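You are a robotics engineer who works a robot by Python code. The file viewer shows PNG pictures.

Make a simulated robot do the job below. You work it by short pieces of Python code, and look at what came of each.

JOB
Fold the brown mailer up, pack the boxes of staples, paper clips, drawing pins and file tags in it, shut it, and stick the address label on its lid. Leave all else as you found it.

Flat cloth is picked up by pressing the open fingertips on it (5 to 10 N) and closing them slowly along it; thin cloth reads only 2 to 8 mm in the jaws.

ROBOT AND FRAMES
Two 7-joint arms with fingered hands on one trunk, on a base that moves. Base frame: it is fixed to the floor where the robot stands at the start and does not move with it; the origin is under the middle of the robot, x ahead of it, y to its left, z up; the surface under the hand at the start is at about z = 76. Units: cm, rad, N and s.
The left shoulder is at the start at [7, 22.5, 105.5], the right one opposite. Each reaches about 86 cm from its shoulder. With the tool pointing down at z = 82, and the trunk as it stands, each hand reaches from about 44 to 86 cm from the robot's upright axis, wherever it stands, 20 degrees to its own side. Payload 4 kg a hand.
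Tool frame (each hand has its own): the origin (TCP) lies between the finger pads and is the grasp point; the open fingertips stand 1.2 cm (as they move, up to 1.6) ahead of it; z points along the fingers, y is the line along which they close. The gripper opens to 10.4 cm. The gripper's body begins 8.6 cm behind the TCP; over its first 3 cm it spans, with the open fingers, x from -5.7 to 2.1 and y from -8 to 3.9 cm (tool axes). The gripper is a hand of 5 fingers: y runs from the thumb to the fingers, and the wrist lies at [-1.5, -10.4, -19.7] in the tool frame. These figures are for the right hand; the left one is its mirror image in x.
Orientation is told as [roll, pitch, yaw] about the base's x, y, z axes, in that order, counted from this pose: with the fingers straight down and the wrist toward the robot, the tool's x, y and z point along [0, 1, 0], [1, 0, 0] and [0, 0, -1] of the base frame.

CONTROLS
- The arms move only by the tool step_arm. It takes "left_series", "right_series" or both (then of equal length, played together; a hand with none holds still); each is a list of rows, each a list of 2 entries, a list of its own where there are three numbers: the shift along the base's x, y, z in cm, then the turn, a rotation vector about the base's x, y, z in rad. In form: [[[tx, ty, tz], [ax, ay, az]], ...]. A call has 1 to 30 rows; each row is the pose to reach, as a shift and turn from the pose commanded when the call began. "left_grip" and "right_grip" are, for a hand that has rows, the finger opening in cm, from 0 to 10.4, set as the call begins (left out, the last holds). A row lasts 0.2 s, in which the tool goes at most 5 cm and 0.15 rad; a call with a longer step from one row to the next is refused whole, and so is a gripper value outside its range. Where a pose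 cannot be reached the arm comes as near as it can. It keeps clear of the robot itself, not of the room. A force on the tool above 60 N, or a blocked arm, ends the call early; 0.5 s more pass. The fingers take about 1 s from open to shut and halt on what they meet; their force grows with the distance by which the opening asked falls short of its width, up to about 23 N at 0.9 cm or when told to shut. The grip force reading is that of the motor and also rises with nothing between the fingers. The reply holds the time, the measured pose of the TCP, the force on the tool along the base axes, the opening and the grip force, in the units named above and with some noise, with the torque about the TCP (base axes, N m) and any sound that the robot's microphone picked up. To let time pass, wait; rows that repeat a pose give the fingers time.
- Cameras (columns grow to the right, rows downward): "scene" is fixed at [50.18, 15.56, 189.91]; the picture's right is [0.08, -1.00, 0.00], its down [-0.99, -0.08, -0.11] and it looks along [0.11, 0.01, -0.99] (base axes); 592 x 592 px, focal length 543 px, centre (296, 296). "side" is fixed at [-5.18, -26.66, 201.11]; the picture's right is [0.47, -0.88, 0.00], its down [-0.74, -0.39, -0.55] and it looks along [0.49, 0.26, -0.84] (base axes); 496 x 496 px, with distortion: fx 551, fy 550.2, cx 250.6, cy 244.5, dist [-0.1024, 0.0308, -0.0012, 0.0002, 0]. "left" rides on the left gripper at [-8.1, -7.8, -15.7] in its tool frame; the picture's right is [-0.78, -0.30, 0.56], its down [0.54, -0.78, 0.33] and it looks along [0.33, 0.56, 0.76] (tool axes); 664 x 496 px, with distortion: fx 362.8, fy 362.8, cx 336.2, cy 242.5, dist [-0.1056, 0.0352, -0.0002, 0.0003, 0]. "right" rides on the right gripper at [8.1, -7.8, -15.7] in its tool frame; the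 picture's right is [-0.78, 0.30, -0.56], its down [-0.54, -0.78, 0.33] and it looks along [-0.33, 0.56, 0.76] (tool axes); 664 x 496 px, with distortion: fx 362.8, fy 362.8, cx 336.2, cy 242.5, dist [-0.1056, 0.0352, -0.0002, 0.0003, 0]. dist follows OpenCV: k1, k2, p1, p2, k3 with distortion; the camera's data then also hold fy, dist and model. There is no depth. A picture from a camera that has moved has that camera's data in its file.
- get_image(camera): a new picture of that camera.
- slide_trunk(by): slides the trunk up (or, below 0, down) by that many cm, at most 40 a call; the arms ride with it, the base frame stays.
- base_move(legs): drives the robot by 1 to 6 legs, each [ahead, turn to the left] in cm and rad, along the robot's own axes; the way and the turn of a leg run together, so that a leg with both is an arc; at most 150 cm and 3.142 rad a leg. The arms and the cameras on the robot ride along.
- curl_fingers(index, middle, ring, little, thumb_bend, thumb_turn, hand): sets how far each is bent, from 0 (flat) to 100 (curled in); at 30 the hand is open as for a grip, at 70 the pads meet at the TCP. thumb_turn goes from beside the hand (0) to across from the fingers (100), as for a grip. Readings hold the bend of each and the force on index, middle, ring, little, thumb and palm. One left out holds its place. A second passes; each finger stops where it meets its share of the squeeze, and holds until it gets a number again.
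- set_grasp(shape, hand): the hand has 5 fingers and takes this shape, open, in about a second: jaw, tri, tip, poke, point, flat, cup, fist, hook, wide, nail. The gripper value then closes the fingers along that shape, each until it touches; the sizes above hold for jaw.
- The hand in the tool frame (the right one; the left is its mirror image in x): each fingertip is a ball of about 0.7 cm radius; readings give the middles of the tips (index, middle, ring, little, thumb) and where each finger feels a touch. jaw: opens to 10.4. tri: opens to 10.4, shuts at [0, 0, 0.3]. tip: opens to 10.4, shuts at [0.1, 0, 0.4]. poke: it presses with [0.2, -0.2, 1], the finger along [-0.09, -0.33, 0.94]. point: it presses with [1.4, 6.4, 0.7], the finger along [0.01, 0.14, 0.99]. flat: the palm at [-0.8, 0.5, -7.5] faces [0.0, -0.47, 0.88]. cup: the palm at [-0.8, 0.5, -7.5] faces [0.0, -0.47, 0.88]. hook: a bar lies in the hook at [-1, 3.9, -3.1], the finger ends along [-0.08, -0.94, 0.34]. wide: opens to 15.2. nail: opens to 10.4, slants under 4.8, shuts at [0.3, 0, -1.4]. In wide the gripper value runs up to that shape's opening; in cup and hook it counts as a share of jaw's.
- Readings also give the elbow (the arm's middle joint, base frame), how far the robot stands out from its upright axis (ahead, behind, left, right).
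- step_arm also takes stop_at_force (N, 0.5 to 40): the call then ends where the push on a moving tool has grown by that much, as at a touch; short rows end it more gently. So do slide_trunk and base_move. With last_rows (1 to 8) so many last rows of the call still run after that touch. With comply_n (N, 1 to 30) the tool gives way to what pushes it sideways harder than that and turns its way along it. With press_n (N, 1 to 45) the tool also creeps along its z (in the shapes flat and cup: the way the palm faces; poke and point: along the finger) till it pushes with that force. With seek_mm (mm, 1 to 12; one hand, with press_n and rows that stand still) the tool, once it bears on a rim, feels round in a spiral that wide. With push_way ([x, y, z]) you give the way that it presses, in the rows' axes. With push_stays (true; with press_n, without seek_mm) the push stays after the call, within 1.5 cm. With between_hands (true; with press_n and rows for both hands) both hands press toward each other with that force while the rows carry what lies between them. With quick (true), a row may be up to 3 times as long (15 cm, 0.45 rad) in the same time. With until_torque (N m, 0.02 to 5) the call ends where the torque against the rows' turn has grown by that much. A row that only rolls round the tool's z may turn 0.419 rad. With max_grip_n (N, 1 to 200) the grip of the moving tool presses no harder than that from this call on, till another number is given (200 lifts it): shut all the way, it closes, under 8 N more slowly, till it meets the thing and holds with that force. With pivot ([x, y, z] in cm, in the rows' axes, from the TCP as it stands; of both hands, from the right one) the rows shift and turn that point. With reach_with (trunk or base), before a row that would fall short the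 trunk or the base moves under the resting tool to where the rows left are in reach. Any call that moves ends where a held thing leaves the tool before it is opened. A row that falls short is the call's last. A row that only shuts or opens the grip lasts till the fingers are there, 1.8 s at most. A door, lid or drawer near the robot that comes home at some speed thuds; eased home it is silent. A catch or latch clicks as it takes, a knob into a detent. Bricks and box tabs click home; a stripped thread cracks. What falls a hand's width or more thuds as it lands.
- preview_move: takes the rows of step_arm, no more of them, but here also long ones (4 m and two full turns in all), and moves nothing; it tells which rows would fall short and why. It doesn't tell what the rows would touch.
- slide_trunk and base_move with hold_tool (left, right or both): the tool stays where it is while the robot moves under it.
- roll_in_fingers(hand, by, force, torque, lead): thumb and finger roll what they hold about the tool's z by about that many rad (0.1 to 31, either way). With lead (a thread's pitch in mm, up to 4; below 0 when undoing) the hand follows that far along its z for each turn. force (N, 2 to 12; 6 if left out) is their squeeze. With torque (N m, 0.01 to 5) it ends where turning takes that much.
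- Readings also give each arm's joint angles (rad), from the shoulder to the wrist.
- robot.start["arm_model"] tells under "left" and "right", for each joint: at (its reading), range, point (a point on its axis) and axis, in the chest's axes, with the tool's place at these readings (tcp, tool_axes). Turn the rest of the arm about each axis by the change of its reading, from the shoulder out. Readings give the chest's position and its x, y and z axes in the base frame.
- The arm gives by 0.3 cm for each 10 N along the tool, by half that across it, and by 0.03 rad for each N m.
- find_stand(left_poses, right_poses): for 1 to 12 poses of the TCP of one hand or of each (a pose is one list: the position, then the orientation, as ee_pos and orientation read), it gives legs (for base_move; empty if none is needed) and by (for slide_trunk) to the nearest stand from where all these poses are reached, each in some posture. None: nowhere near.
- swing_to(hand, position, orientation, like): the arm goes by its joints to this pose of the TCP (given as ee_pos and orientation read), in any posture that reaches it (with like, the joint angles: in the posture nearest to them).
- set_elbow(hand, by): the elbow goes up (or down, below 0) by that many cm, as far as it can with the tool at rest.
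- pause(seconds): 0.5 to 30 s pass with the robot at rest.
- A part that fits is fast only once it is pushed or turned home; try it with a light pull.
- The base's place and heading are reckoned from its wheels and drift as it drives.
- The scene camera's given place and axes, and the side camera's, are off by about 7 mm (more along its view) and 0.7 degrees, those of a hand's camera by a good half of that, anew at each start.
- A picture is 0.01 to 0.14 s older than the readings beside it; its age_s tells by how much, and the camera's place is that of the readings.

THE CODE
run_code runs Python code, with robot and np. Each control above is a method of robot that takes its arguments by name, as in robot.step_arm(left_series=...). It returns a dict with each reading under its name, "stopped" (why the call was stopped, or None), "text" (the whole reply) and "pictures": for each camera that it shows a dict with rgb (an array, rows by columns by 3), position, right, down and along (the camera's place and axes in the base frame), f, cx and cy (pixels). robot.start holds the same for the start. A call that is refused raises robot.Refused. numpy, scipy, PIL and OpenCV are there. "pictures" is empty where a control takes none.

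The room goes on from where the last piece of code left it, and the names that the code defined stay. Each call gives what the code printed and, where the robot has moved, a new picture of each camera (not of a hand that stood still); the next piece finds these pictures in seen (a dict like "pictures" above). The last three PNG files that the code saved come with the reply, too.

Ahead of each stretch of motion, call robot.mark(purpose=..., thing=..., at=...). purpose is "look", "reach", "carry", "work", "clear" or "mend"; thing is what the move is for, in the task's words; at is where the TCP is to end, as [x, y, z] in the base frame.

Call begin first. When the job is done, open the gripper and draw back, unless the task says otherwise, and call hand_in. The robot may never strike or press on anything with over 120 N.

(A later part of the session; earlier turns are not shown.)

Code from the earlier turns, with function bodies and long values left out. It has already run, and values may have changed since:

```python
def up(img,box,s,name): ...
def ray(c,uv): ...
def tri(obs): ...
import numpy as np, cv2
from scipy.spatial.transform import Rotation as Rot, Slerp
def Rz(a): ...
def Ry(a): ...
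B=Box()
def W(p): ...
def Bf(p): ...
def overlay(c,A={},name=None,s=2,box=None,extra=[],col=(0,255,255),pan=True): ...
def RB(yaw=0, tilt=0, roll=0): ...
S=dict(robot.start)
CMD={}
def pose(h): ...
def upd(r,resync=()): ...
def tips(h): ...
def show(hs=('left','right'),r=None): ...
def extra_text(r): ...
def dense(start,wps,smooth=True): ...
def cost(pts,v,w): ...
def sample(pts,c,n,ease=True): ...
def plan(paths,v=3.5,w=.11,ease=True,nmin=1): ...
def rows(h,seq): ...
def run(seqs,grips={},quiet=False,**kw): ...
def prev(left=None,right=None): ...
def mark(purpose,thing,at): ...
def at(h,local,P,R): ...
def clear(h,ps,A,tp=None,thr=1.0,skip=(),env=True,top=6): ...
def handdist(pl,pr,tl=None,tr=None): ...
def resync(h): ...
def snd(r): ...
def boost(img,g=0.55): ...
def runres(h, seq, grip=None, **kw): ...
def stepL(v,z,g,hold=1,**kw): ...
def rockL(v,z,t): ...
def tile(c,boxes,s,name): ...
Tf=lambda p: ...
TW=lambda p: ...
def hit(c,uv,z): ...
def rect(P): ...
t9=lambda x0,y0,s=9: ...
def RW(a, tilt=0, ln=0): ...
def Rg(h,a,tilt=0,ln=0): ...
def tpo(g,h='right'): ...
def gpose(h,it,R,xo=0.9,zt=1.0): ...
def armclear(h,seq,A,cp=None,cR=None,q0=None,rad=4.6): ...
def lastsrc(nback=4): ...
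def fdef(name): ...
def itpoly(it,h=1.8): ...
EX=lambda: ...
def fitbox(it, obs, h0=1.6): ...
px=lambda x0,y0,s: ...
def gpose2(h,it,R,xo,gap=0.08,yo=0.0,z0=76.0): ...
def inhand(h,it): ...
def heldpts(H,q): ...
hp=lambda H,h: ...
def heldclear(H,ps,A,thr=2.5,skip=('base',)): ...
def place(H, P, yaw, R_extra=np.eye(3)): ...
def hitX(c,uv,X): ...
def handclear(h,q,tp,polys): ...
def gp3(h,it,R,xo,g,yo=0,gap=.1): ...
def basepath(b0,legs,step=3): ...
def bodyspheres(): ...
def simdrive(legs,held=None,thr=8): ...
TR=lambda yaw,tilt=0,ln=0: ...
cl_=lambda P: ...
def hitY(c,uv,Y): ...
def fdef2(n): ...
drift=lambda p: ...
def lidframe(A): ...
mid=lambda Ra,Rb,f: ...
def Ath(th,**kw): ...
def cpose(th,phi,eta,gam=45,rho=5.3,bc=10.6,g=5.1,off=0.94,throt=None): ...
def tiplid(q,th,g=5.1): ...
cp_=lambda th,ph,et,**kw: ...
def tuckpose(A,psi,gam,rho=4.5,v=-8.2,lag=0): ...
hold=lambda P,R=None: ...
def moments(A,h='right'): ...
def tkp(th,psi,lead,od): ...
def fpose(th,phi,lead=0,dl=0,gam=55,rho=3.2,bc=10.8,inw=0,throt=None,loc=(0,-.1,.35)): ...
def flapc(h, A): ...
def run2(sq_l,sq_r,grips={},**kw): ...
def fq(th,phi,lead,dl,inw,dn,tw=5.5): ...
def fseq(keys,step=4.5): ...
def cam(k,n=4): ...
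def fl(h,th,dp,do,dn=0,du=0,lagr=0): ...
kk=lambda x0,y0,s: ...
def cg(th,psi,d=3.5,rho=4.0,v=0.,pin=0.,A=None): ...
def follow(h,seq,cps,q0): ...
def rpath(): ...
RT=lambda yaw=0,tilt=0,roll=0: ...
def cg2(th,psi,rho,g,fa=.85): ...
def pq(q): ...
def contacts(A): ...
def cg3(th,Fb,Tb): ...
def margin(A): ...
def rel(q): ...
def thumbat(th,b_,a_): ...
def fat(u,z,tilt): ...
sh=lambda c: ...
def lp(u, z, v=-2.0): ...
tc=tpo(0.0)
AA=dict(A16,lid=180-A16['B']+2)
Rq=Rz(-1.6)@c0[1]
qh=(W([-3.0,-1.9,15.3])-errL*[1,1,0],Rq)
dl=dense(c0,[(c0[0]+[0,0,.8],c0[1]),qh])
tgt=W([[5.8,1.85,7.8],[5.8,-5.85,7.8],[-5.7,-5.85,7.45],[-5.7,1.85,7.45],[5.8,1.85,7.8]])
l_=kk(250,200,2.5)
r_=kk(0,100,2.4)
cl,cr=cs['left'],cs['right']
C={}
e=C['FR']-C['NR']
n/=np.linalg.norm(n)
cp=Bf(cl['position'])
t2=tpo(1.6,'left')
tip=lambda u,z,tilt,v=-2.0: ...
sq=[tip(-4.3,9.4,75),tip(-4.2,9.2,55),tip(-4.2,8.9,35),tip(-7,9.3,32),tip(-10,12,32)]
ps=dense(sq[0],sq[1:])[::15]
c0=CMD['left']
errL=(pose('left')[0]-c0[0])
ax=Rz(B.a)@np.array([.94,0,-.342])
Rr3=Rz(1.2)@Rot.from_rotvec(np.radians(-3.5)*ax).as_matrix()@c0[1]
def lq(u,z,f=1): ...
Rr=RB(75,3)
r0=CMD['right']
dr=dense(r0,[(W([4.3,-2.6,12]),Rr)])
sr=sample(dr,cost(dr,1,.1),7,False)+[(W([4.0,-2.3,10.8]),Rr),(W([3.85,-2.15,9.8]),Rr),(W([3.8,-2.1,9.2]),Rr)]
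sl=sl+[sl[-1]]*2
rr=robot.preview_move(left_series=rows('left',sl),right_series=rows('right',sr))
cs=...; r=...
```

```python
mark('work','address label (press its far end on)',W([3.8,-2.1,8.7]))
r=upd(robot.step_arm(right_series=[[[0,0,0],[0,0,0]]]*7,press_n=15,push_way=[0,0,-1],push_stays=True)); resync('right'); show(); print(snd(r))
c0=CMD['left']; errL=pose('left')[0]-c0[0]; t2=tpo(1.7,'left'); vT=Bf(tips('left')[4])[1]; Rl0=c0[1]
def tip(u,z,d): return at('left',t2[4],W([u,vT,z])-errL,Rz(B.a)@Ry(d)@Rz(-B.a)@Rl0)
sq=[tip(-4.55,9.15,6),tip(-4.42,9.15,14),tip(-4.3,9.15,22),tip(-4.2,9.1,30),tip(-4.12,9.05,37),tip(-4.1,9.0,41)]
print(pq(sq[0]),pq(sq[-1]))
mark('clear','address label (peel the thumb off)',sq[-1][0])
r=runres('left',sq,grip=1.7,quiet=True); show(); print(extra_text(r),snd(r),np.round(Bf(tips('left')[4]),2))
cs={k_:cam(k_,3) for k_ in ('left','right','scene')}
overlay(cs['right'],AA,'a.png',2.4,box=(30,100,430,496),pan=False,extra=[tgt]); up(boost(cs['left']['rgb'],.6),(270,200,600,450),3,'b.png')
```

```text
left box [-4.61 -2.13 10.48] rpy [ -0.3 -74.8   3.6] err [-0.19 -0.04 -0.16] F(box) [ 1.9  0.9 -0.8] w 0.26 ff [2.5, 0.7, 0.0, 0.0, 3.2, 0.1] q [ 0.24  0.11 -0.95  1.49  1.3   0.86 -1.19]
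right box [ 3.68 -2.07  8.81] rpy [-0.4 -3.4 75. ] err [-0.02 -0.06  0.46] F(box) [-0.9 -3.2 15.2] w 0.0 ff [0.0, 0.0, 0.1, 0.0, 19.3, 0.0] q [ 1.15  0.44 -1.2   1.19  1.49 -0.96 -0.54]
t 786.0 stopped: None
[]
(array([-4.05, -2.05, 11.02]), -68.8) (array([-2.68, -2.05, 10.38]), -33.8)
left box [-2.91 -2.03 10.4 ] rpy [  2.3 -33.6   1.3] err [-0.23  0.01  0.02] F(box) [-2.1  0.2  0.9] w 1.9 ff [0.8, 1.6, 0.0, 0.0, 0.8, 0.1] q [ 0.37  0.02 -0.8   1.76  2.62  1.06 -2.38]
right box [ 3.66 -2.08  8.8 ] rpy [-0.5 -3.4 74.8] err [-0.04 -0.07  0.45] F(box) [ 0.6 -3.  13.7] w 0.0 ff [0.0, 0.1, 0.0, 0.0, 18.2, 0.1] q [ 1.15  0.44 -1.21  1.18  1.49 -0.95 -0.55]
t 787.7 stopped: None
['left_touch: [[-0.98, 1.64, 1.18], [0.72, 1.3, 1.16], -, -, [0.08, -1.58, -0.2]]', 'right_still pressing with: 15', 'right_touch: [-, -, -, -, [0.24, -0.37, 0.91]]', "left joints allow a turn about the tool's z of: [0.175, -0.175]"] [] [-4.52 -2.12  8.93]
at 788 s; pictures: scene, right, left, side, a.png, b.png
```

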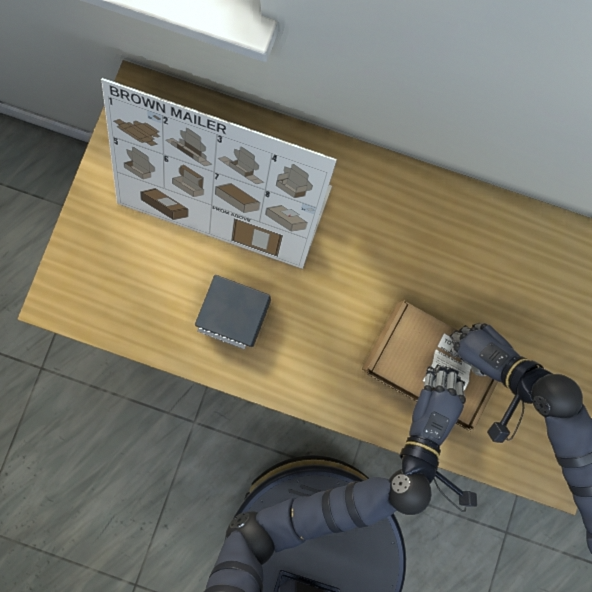

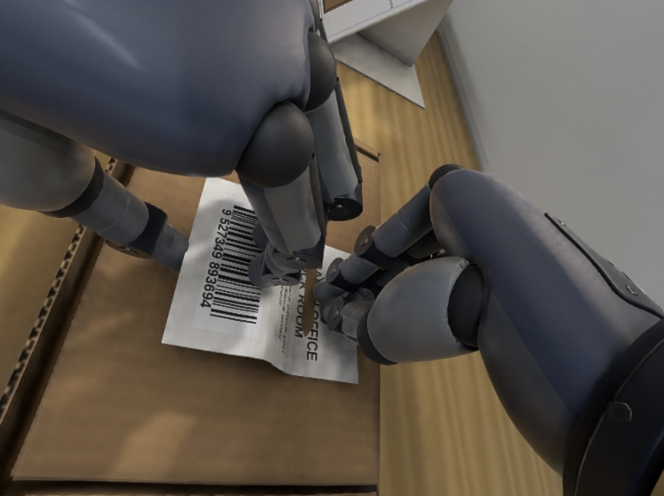

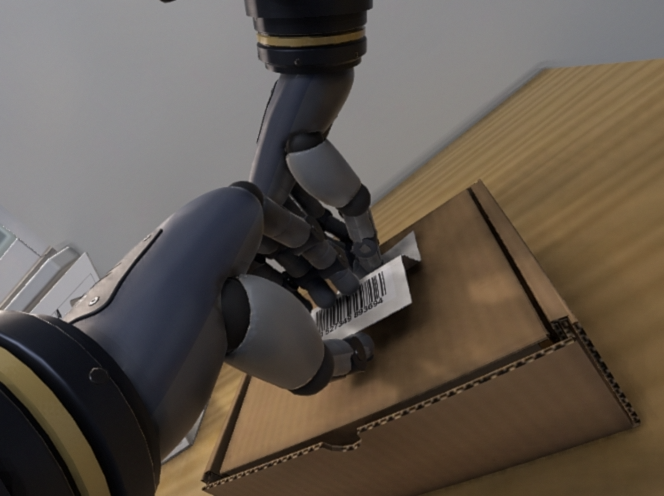

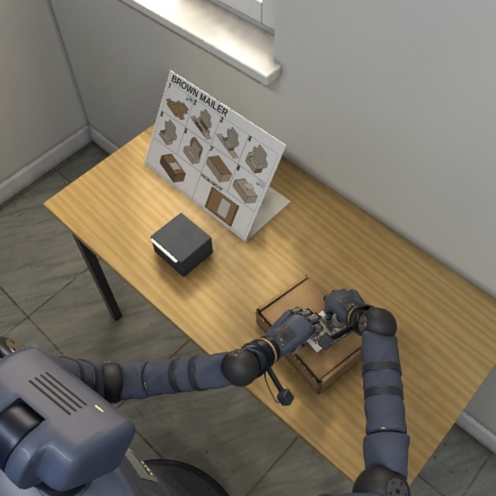

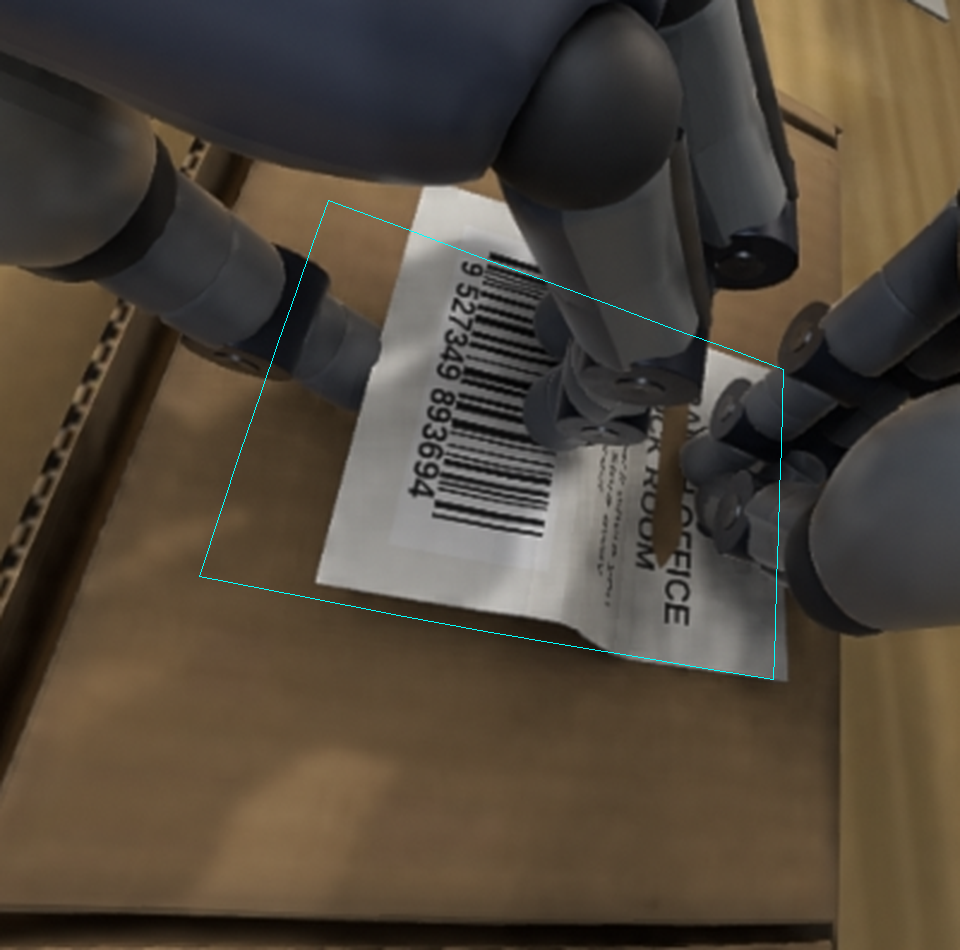

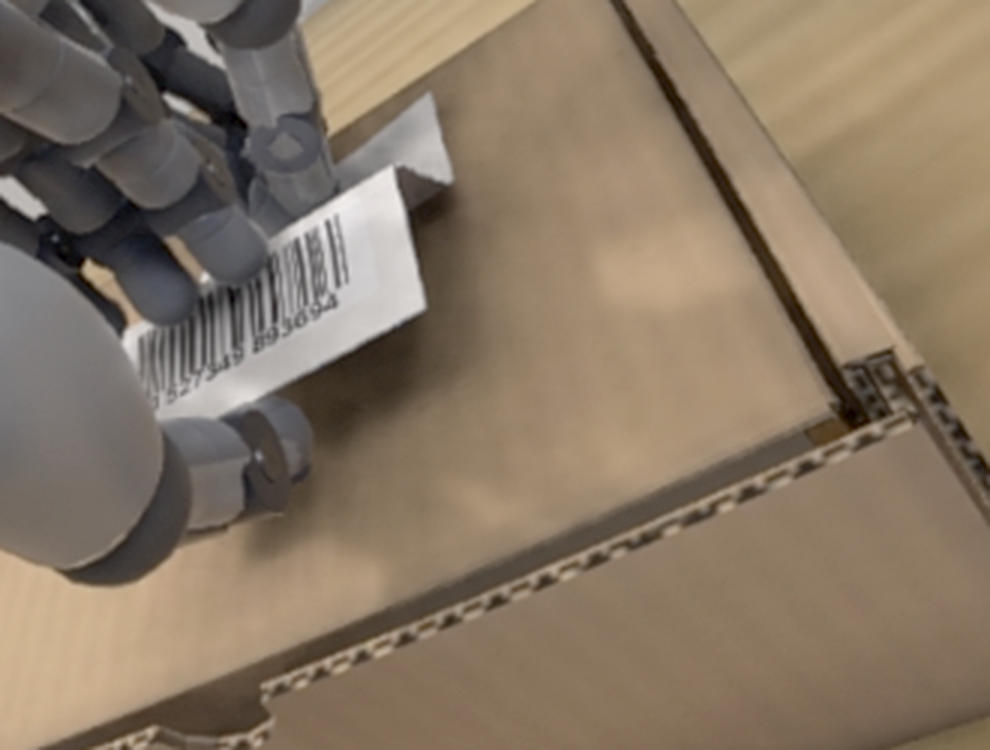

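```python
c0=CMD['left']; sq=[(c0[0]+Rz(B.a)@[du,0,dz],c0[1]) for du,dz in((-.5,0),(-1,0),(-1.5,0),(-2,.05),(-2.5,.15),(-3,.3),(-3.5,.55))]
print(robot.preview_move(left_series=rows('left',sq))['text'][:100]); clear('left',sq,AA,np.array(S['left_fingertips']),thr=1)
mark('clear','address label (peel the thumb off)',sq[-1][0])
r=runres('left',sq,quiet=True,stop_at_force=8); show(); print(extra_text(r),snd(r),np.round(Bf(tips('left')[4]),2))
cs={k_:cam(k_,3) for k_ in ('left','right','scene')}
overlay(cs['right'],AA,'a.png',2.4,box=(30,100,430,496),pan=False,extra=[tgt]); up(boost(cs['left']['rgb'],.6),(270,200,600,450),3,'b.png')
```

```text
every row is in reach
left fingertips at the last pose, as now bent (base frame): [[43.9, -14.7, 87.
left [(0.7, 'thumbtip', 'lid', '@0'), (1.0, 'thumbtip', 'tk', '@4')]
left box [-5.89 -1.78 10.83] rpy [  2.  -33.7   1.2] err [ 0.29  0.27 -0.1 ] F(box) [ 1.  -1.   0.1] w 1.72 ff [0.1, 0.0, 0.0, 0.0, 0.0, 0.1] q [ 0.31  0.06 -0.83  1.88  2.6   1.1  -2.39]
right box [ 3.63 -2.04  8.8 ] rpy [-0.5 -3.4 75. ] err [-0.07 -0.03  0.45] F(box) [-0.9 -3.  15.9] w 0.0 ff [0.0, 0.0, 0.1, 0.0, 19.1, 0.0] q [ 1.15  0.44 -1.2   1.18  1.49 -0.95 -0.55]
t 790.9 stopped: None
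['right_still pressing with: 15', 'right_touch: [-, -, -, -, [0.27, -0.46, 0.93]]', "left joints allow a turn about the tool's z of: [0.175, -0.349]"] [] [-7.18 -1.81  9.59]
at 791 s; pictures: scene, left, side, a.png, b.png
```

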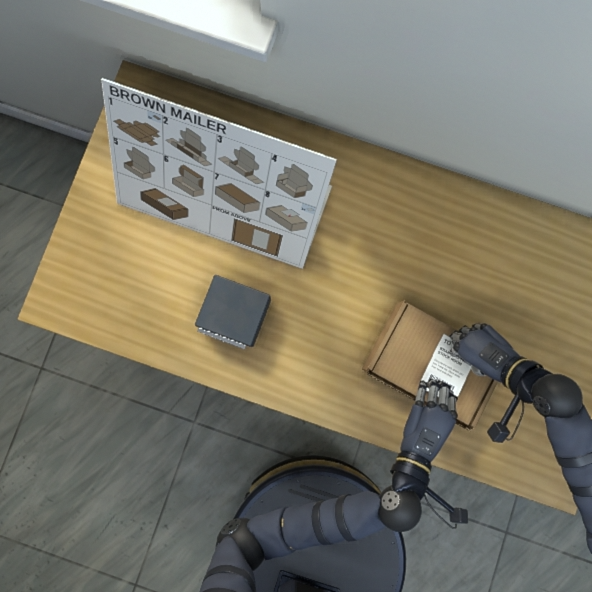

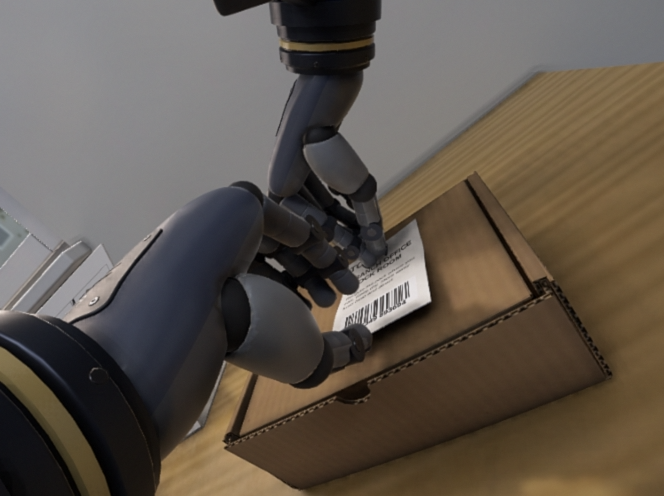

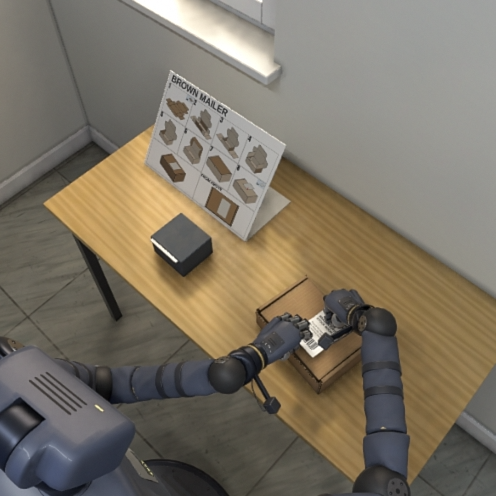

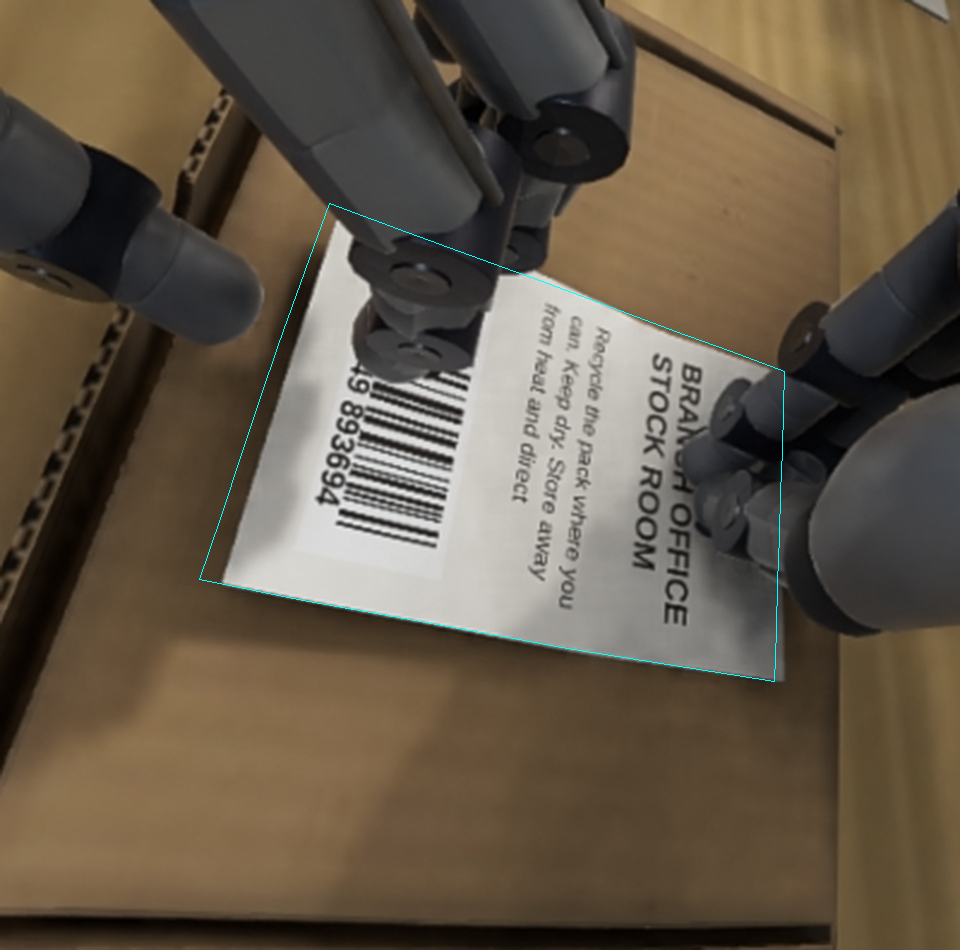

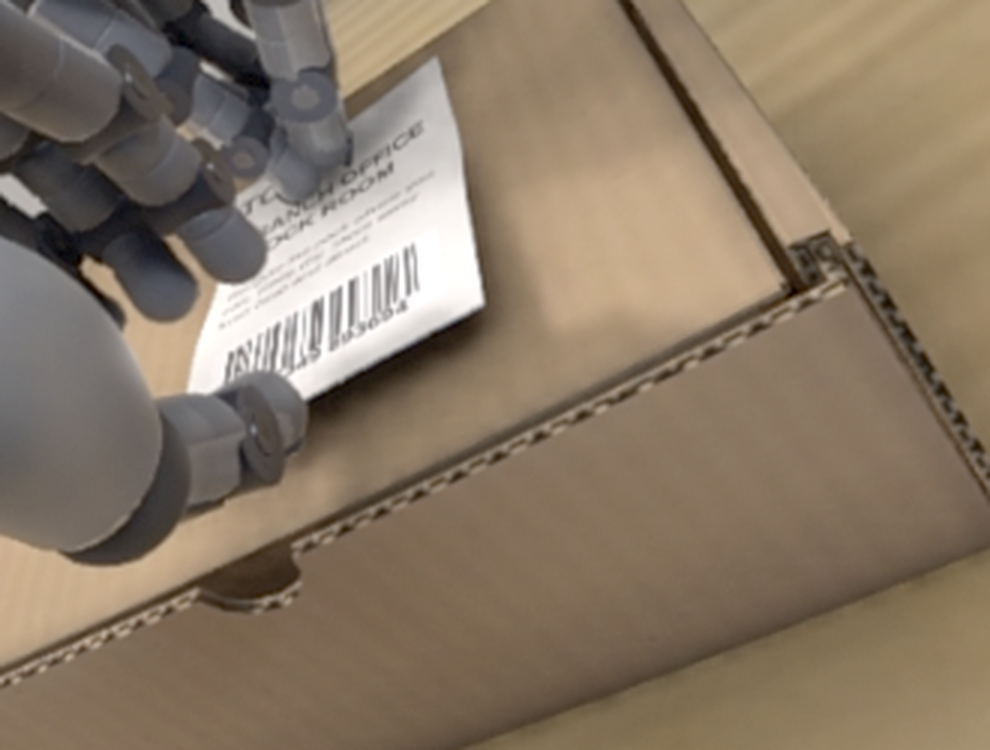

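```python
c0=CMD['left']; t5=tpo(5.6,'left'); r0=CMD['right']
for yaw,tilt,roll,P in((-52,30,-6,[0.3,8.2,8.45]),(-30,30,-4,[-4.6,8.6,8.3])):
    Rl=RB(yaw,tilt,roll); qh2=at('left',t5[0],W(P),Rl)
    wl=[(c0[0]+Rz(B.a)@[-.5,1,3],c0[1]),(qh2[0]+Rz(B.a)@[-2,0,6.5],mid(c0[1],Rl,.7)),(qh2[0]+[0,0,2.5],Rl),(qh2[0]+[0,0,.5],Rl)]
    ps=dense(wl[0],wl[1:])[::8]+[qh2]; clear('left',ps,AA,t5,thr=1.2); print(min(handdist(q,pose('right'),t5,tc) for q in ps[::2]),[handdist(qh2,(W([u,v,8.7]),Rr),t5,tc) for u,v in((4,.8),(0,.8),(-4.5,.8))])
    s=plan({'left':wl+[qh2]},4.5,.14,False); print(robot.preview_move(left_series=rows('left',s['left']))['text'][:260])
print(np.round([Bf(x) for x in tips('right')],2),S['right_fingertips'])
prev(right=[(r0[0]+Rz(B.a)@d,r0[1]) for d in([-8.5,0,0],[-8.5,2.8,0],[1,2.8,0],[1,-2.6,0],[-8.5,-2.6,0])])
```

```text
left [(-0.0, 'middletip', 'lid', '@35'), (0.2, 'indextip', 'lid', '@35'), (0.2, 'ringtip', 'fL', '@35'), (0.2, 'ringtip', 'lid', '@35'), (0.3, 'ringtip', 'Li', '@35'), (0.8, 'middletip', 'fL', '@35'), (0.8, 'ringtip', 'BL', '@35'), (0.8, 'thumbtip', 'L', '@30'), (0.9, 'ringtip', 'L', '@35'), (1.1, 'littletip', 'L', '@35'), (1.1, 'littletip', 'Li', '@35'), (1.1, 'middletip', 'Li', '@35')]
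(4.0, 'palm', 'camera') [(4.9, 'index', 'index'), (3.8, 'index', 'index'), (4.2, 'index', 'ring')]
left hand would fall short: row 2, 3, 4, 5, 6, 7, 8, 9 (row 2: joint 5 at its end (1 is at the shoulder); short by 1.0 cm and 0.052 rad; another posture of the arm reaches the last pose; with reach_with the robot looks for a place from which the rows are in re
left [(-0.0, 'ringtip', 'L', '@24'), (0.1, 'middletip', 'lid', '@24'), (0.1, 'ringtip', 'FL', '@24'), (0.1, 'ringtip', 'Li', '@24'), (0.2, 'indextip', 'lid', '@24'), (0.2, 'middletip', 'fL', '@24'), (0.3, 'middletip', 'Li', '@24'), (0.5, 'middletip', 'FL', '@24'), (0.7, 'ringtip', 'fL', '@24'), (0.7, 'ringtip', 'lid', '@24'), (0.7, 'thumbtip', 'F', '@21'), (0.7, 'thumbtip', 'FL', '@21')]
(4.0, 'palm', 'camera') [(8.8, 'indextip', 'index'), (5.8, 'index', 'index'), (4.0, 'index', 'index')]
left hand would fall short: row 2, 3, 4, 5, 6 (row 2: joint 5 at its end (1 is at the shoulder); short by 1.8 cm and 0.07 rad; another posture of the arm reaches the last pose; with reach_with the robot looks for a place from which the rows are in reach)
left 
[[ 3.19 -1.47  8.33]
 [ 4.77 -2.05  8.55]
 [ 6.37 -2.39  8.85]
 [ 7.92 -2.65 10.06]
 [ 3.51 -2.46  8.58]] [[0.58, 0.4, 0.49], [-1.1, 0.27, 0.28], [-2.73, 0.37, -0.01], [-4.31, 0.59, -1.19], [0.01, -0.45, 0.19]]
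preview: every row is in reach
right fingertips at the last pose, as now bent (base frame): [[42.8, -15.8, 83.6], [44.0, -17.0, 83.8], [45.3, -18.0, 84.1], [46.6, -18.9, 85.3], [42.7, -16.8, 83.9]]
at 791 s; pictures: scene, side
```

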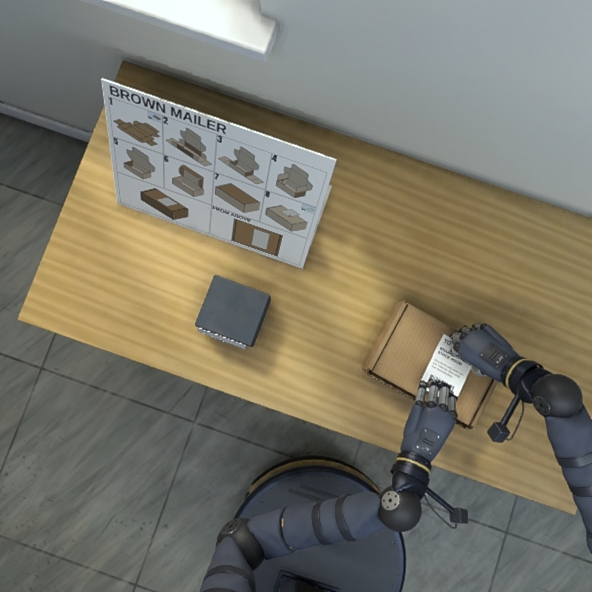

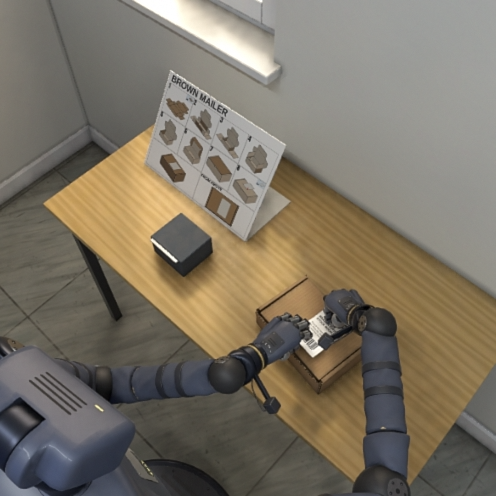

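```python
t0=tpo(0,'left'); t6=tpo(6.4,'left')
for nm,tp_,i_,yaw,tilt,roll,P in(('thumb',t0,4,-15,48,0,[0,7.8,8.45]),('thumb',t0,4,-35,48,0,[0,7.8,8.45]),('pads',t6,0,-50,48,-4,[0,9.0,8.45]),('pads',t6,0,-25,48,-3,[-4.8,8.8,8.3])):
    Rl=RB(yaw,tilt,roll); qh2=at('left',tp_[i_],W(P),Rl)
    wl=[(c0[0]+Rz(B.a)@[-.7,1,2.5],mid(c0[1],RB(0,50),.6)),(qh2[0]+Rz(B.a)@[-2,-1.5,5 if nm=='thumb' else 7],mid(RB(0,50),Rl,.7)),(qh2[0]+[0,0,2],Rl),(qh2[0]+[0,0,.5],Rl)]
    ps=dense(wl[0],wl[1:])[::8]+[qh2]; print(nm,yaw); clear('left',ps,AA,tp_,thr=.9); print(min(handdist(q,pose('right'),tp_,tc) for q in ps[::2]),[handdist(qh2,(W([u,v,8.7]),Rr),tp_,tc) for u,v in((4,.8),(0,.8),(-4.5,.8))])
    s=plan({'left':wl+[qh2]},4.5,.14,False); print(robot.preview_move(left_series=rows('left',s['left']))['text'][:150])
```

```text
thumb -15
left [(0.1, 'thumbtip', 'lid', '@19'), (0.3, 'thumb', 'lid', '@19')]
(4.7, 'indextip', 'index') [(3.7, 'indextip', 'index'), (2.0, 'index', 'index'), (1.7, 'palm', 'index')]
every row is in reach
left fingertips at the last pose, as now bent (base frame): [[53.6, -8.9, 86.4], [54.8, -7.6, 86.4], [55.6, -6.2, 86.7], [55.9, 
thumb -35
left [(0.1, 'thumbtip', 'lid', '@23'), (0.2, 'thumb', 'lid', '@23'), (0.6, 'thenar', 'FL', '@23'), (0.6, 'thenar', 'Li', '@23'), (0.7, 'thenar', 'L', '@23'), (0.7, 'thumb', 'Li', '@23'), (0.8, 'thumb', 'FL', '@23'), (0.8, 'thumb', 'fL', '@23'), (0.9, 'thumbtip', 'fL', '@23')]
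(4.8, 'indextip', 'index') [(3.7, 'indextip', 'index'), (2.3, 'index', 'index'), (2.6, 'index', 'ring')]
every row is in reach
left fingertips at the last pose, as now bent (base frame): [[53.1, -9.1, 86.4], [54.6, -8.3, 86.4], [55.8, -7.2, 86.7], [56.7, 
pads -50
left [(-0.4, 'thumbtip', 'L', '@24'), (0.0, 'thumbtip', 'FL', '@24'), (0.1, 'middletip', 'lid', '@32'), (0.1, 'ringtip', 'Li', '@32'), (0.2, 'indextip', 'lid', '@32'), (0.2, 'middletip', 'fL', '@32'), (0.2, 'ringtip', 'L', '@32'), (0.3, 'thumbtip', 'Li', '@23'), (0.4, 'middletip', 'Li', '@32'), (0.5, 'ringtip', 'BL', '@32'), (0.5, 'ringtip', 'fL', '@32'), (0.5, 'ringtip', 'lid', '@32')]
(4.4, 'indextip', 'palm') [(6.2, 'indextip', 'index'), (5.2, 'indextip', 'index'), (5.4, 'index', 'middle')]
every row is in reach
left fingertips at the last pose, as now bent (base frame): [[52.9, -4.7, 82.8], [54.5, -4.4, 82.8], [56.1, -3.8, 83.0], [57.4, 
pads -25
left [(0.0, 'ringtip', 'L', '@23'), (0.1, 'middletip', 'Li', '@23'), (0.1, 'middletip', 'fL', '@23'), (0.1, 'middletip', 'lid', '@23'), (0.1, 'ringtip', 'FL', '@23'), (0.2, 'indextip', 'lid', '@23'), (0.3, 'middletip', 'FL', '@23'), (0.4, 'ringtip', 'Li', '@23'), (0.5, 'thumbtip', 'F', '@21'), (0.5, 'thumbtip', 'FL', '@21'), (0.7, 'middletip', 'L', '@23'), (0.8, 'thumbtip', 'L', '@21')]
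(4.6, 'indextip', 'thenar') [(9.3, 'indextip', 'index'), (6.5, 'indextip', 'index'), (4.8, 'index', 'index')]
every row is in reach
left fingertips at the last pose, as now bent (base frame): [[47.8, -3.2, 82.7], [49.2, -2.2, 82.7], [50.3, -1.0, 82.9], [51.0,
at 791 s; pictures: scene, side
```

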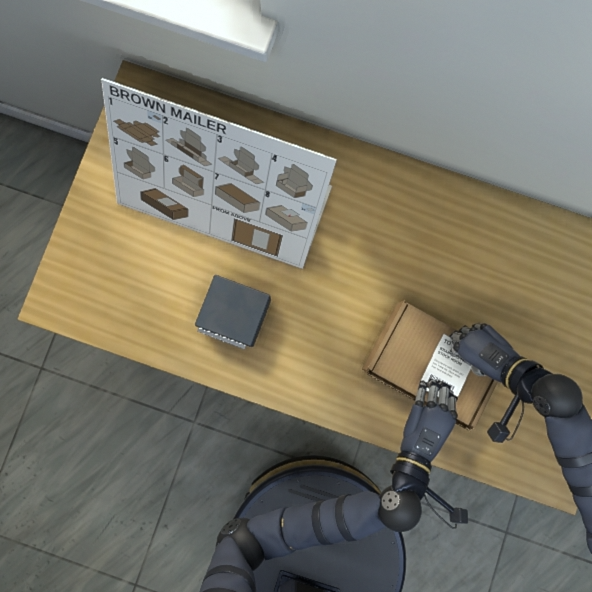

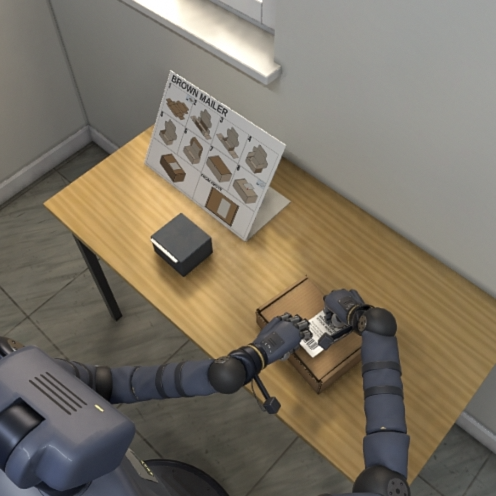

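```python
tp_=np.array(S['left_fingertips']); Rl=RB(-33,44,0); qh2=at('left',tp_[4],W([-1,8.4,8.35]),Rl)
wl=[(c0[0]+Rz(B.a)@[-.7,1,2.5],mid(c0[1],RB(0,50),.6)),(qh2[0]+Rz(B.a)@[-2,-1.5,4],mid(RB(0,50),Rl,.7)),(qh2[0]+[0,0,1.8],Rl),(qh2[0]+[0,0,.45],Rl)]
ps=dense(c0,wl)[::8]+[qh2]; clear('left',ps,AA,tp_,thr=.9); print(min(handdist(q,pose('right'),tp_,tc) for q in ps[::2]),[handdist(qh2,(W([u,v,8.7]),Rr),tp_,tc) for u,v in((5,.5),(0,.5),(-4.2,.5))])
s=plan({'left':wl},2.6,.11); rr=robot.preview_move(left_series=rows('left',s['left'])); print(rr['text'][:150])
if 'every row' in rr['text']:
    mark('reach','lid of the mailer (hold the box)',qh2[0])
    r=run(s,quiet=True); print(np.round(Bf(tips('left')[4]),2))
    r=upd(robot.step_arm(left_series=[[[0,0,0],[0,0,0]]]*6,press_n=13,push_way=[0,0,-1],push_stays=True)); resync('left'); show(); print(extra_text(r),np.round(Bf(tips('left')[4]),2))
```

```text
left [(0.1, 'thumbtip', 'lid', '@27'), (0.5, 'thumb', 'lid', '@27'), (0.7, 'thumb', 'Li', '@27'), (0.7, 'thumb', 'fL', '@27'), (0.8, 'thumbtip', 'Li', '@27'), (0.8, 'thumbtip', 'fL', '@27'), (0.9, 'thumb', 'FL', '@27')]
(4.5, 'palm', 'camera') [(4.2, 'indextip', 'index'), (1.9, 'index', 'index'), (2.6, 'index', 'middle')]
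every row is in reach
left fingertips at the last pose, as now bent (base frame): [[52.9, -8.8, 87.2], [54.4, -7.9, 87.3], [55.6, -6.8, 87.6], [56.5, 
[-0.7   8.59  8.74]
left box [0.01 8.19 9.12] rpy [  0.2 -44.5 -33.2] err [-0.15  0.1   0.31] F(box) [-3.2  2.2 12.5] w 1.82 ff [0.1, 0.0, 0.1, 0.1, 12.8, 0.1] q [ 0.78  0.66 -1.18  1.55  2.81  0.03 -1.83]
right box [ 3.7  -2.04  8.72] rpy [-0.6 -3.6 75. ] err [-0.   -0.03  0.37] F(box) [ 1.2 -2.3 14.6] w 0.0 ff [0.0, 0.0, 0.0, 0.0, 16.5, 0.0] q [ 1.15  0.44 -1.2   1.18  1.49 -0.95 -0.55]
t 794.7 stopped: None
['left_mean force: [-1.26, 2.22, 6.24]', 'left_still pressing with: 13', 'left_touch: [-, -, -, -, [-0.44, -1.17, 1.11]]', 'right_mean force: [-1.0, -1.94, 14.32]', 'right_still pressing with: 15', 'right_touch: [-, -, -, -, [0.16, -0.37, 0.8]]', "left joints allow a turn about the tool's z of: [5.061, -0.873]"] [-0.55  8.55  8.3 ]
at 795 s; pictures: scene, left, side
```

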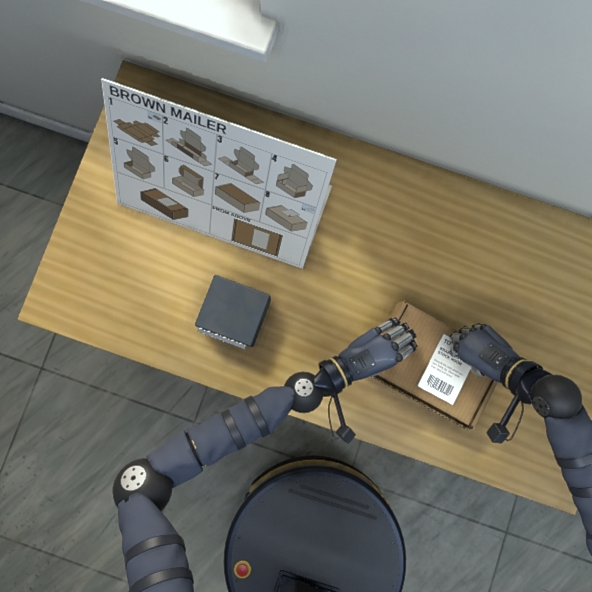

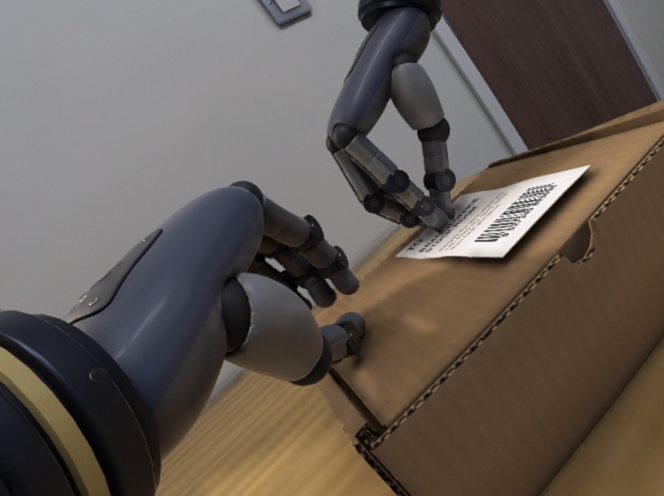

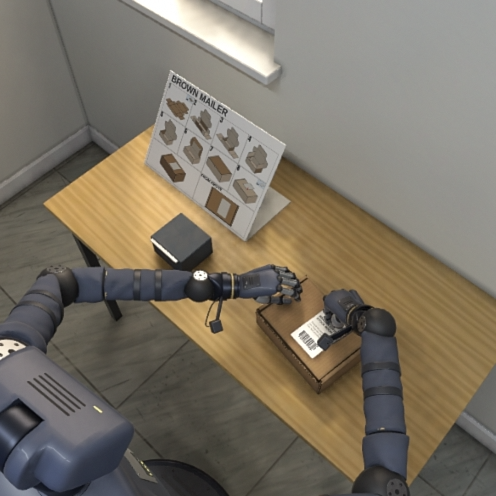

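```python
def wipe(pts,step=.65,n0=0,n1=1,pn=7):
    P=np.array([[0,0]]+pts,float); out=[[0,0]]*n0
    for a_,b_ in zip(P[:-1],P[1:]):
        n=int(np.ceil(np.linalg.norm(b_-a_)/step)); out+=[a_+(b_-a_)*t for t in np.arange(1,n+1)/n]
    out+=[P[-1]]*n1
    rows_=[[[float(x) for x in Rz(B.a)@[d[0],d[1],.035*d[0]]],[0,0,0]] for d in out]; print(len(rows_),'rows')
    r=upd(robot.step_arm(right_series=rows_,press_n=pn,push_way=[0,0,-1],push_stays=True)); resync('right'); return r
mark('work','address label (smooth it on)',W([-4.1,-2.05,8.5]))
r=wipe([[-7.8,0]],step=.6,n0=3,n1=2); show(); print(extra_text(r),snd(r)); print(np.round([Bf(x) for x in tips('right')],2))
cs={k_:cam(k_,3) for k_ in ('left','right','scene')}
overlay(cs['right'],AA,'a.png',1.5,pan=False,extra=[tgt]); up(boost(cs['left']['rgb'],.7),(350,110,664,330),3.2,'b.png')
```

```text
18 rows
left box [0.32 8.06 9.77] rpy [  0.1 -44.5 -33.2] err [ 0.16 -0.03  0.96] F(box) [ 0.8 -0.4 13.2] w 1.83 ff [0.0, 0.1, 0.0, 0.1, 13.3, 0.0] q [ 0.8   0.67 -1.18  1.56  2.81  0.04 -1.82]
right box [-3.89 -2.    8.56] rpy [-0.6 -3.4 74.9] err [ 0.03 -0.01  0.19] F(box) [ 2.  -0.6  6.4] w 0.0 ff [0.0, 0.0, 0.1, 0.1, 0.0, 0.0] q [ 1.08  0.57 -1.24  1.57  1.31 -0.92 -0.24]
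t 798.8 stopped: None
['left_mean force: [0.72, -2.27, 12.97]', 'left_still pressing with: 13', 'left_touch: [-, -, -, -, [-0.44, -1.89, 1.18]]', 'right_mean force: [2.11, -1.16, 6.67]', 'right_still pressing with: 7', "right joints allow a turn about the tool's z of: [3.316, -2.443]"] []
[[-4.34 -1.43  8.09]
 [-2.75 -2.01  8.31]
 [-1.16 -2.35  8.62]
 [ 0.39 -2.62  9.83]
 [-3.87 -2.29  8.34]]
at 799 s; pictures: scene, right, left, side, a.png, b.png
```

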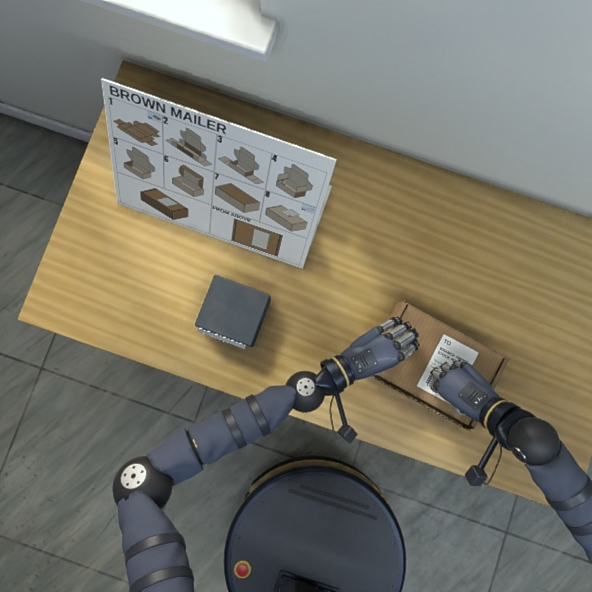

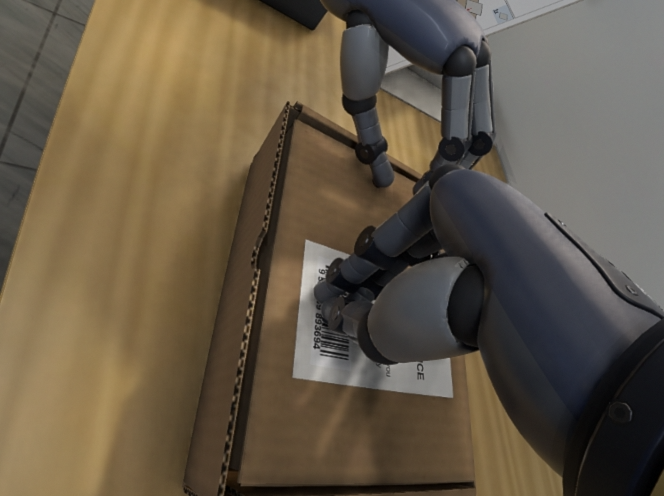

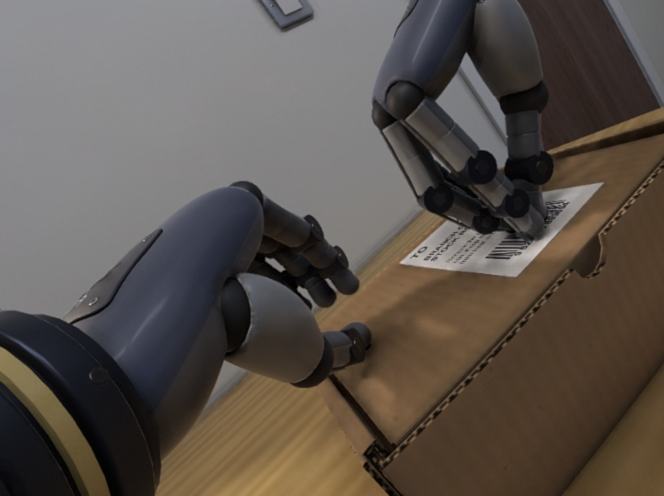

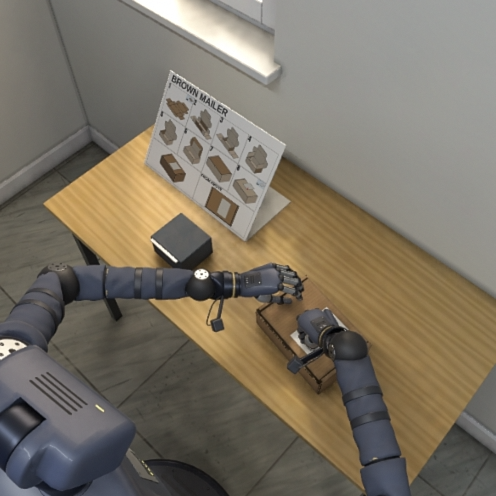

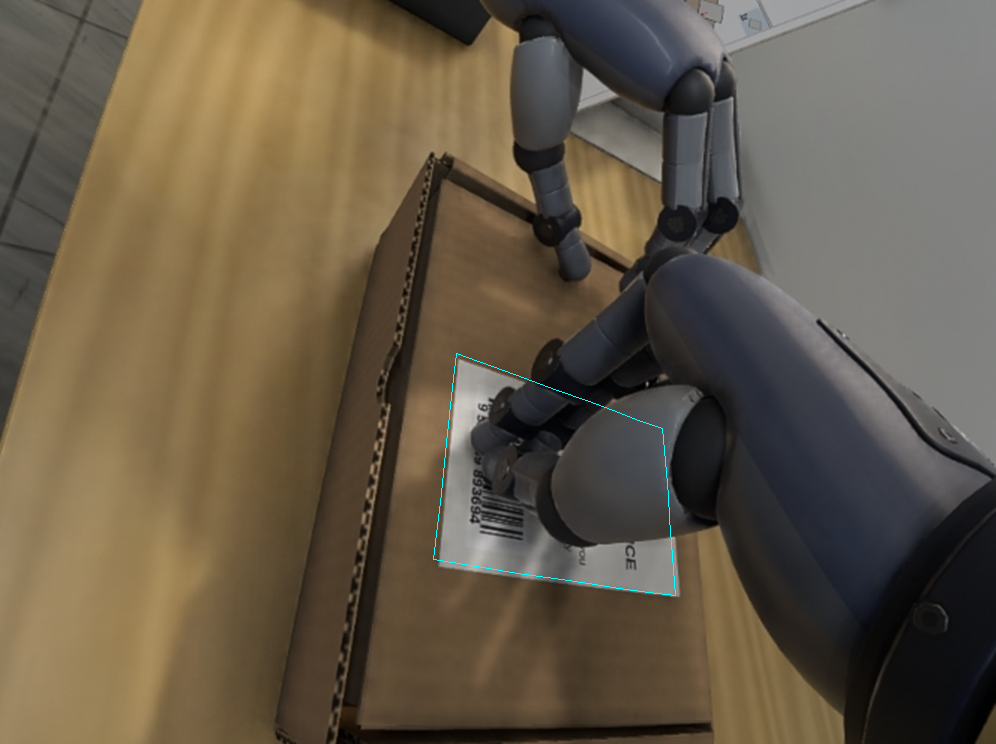

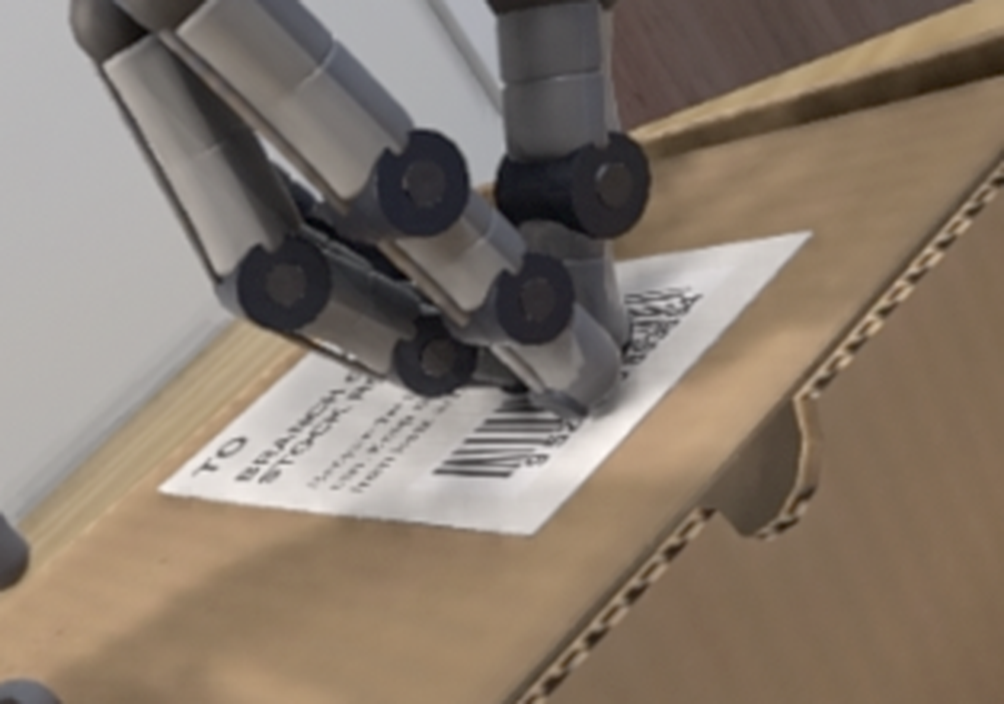

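```python
mark('work','address label (smooth it on)',W([-3.9,-4.9,8.5]))
r=wipe([[0,1.9],[8.9,1.9],[8.9,-.6]],step=.65,n1=0,pn=9); print(r['stopped'],np.round(Bf(tips('right')[0]),2),S.get('right_mean force'))
if not r['stopped']:
    r=wipe([[0,-2.4],[-8.9,-2.4]],step=.65,n1=2,pn=9)
show(); print(extra_text(r),snd(r)); print(np.round([Bf(x) for x in tips('right')],2))
cs={k_:cam(k_,3) for k_ in ('left','right','scene')}
overlay(cs['right'],AA,'a.png',1.5,pan=False,extra=[tgt]); up(boost(cs['left']['rgb'],.7),(350,110,664,330),3.2,'b.png')
```

```text
21 rows
None [ 4.3  -1.66  8.3 ] [2.11, -1.16, 6.67]
20 rows
left box [0.32 7.98 9.64] rpy [  0.1 -44.6 -33.2] err [ 0.16 -0.11  0.83] F(box) [ 0.5  0.  13. ] w 1.86 ff [0.1, 0.1, 0.0, 0.0, 12.9, 0.0] q [ 0.8   0.67 -1.18  1.56  2.81  0.04 -1.82]
right box [-3.93 -5.03  8.46] rpy [-0.6 -3.5 75. ] err [0.03 0.   0.27] F(box) [2.2 0.8 9.2] w 0.0 ff [0.0, 0.0, 0.1, 0.0, 0.1, 0.0] q [ 1.02  0.64 -1.16  1.61  1.32 -0.95 -0.3 ]
t 807.8 stopped: None
['left_mean force: [0.3, -1.52, 12.71]', 'left_still pressing with: 13', 'left_touch: [-, -, -, -, [-0.37, -1.78, 1.22]]', 'right_mean force: [2.53, -1.52, 8.92]', 'right_still pressing with: 9', "right joints allow a turn about the tool's z of: [3.142, -2.618]"] []
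[[-4.42 -4.39  8.09]
 [-2.79 -5.04  8.21]
 [-1.17 -5.37  8.53]
 [ 0.41 -5.66  9.78]
 [-3.93 -5.3   8.25]]
at 808 s; pictures: scene, right, side, a.png, b.png
```

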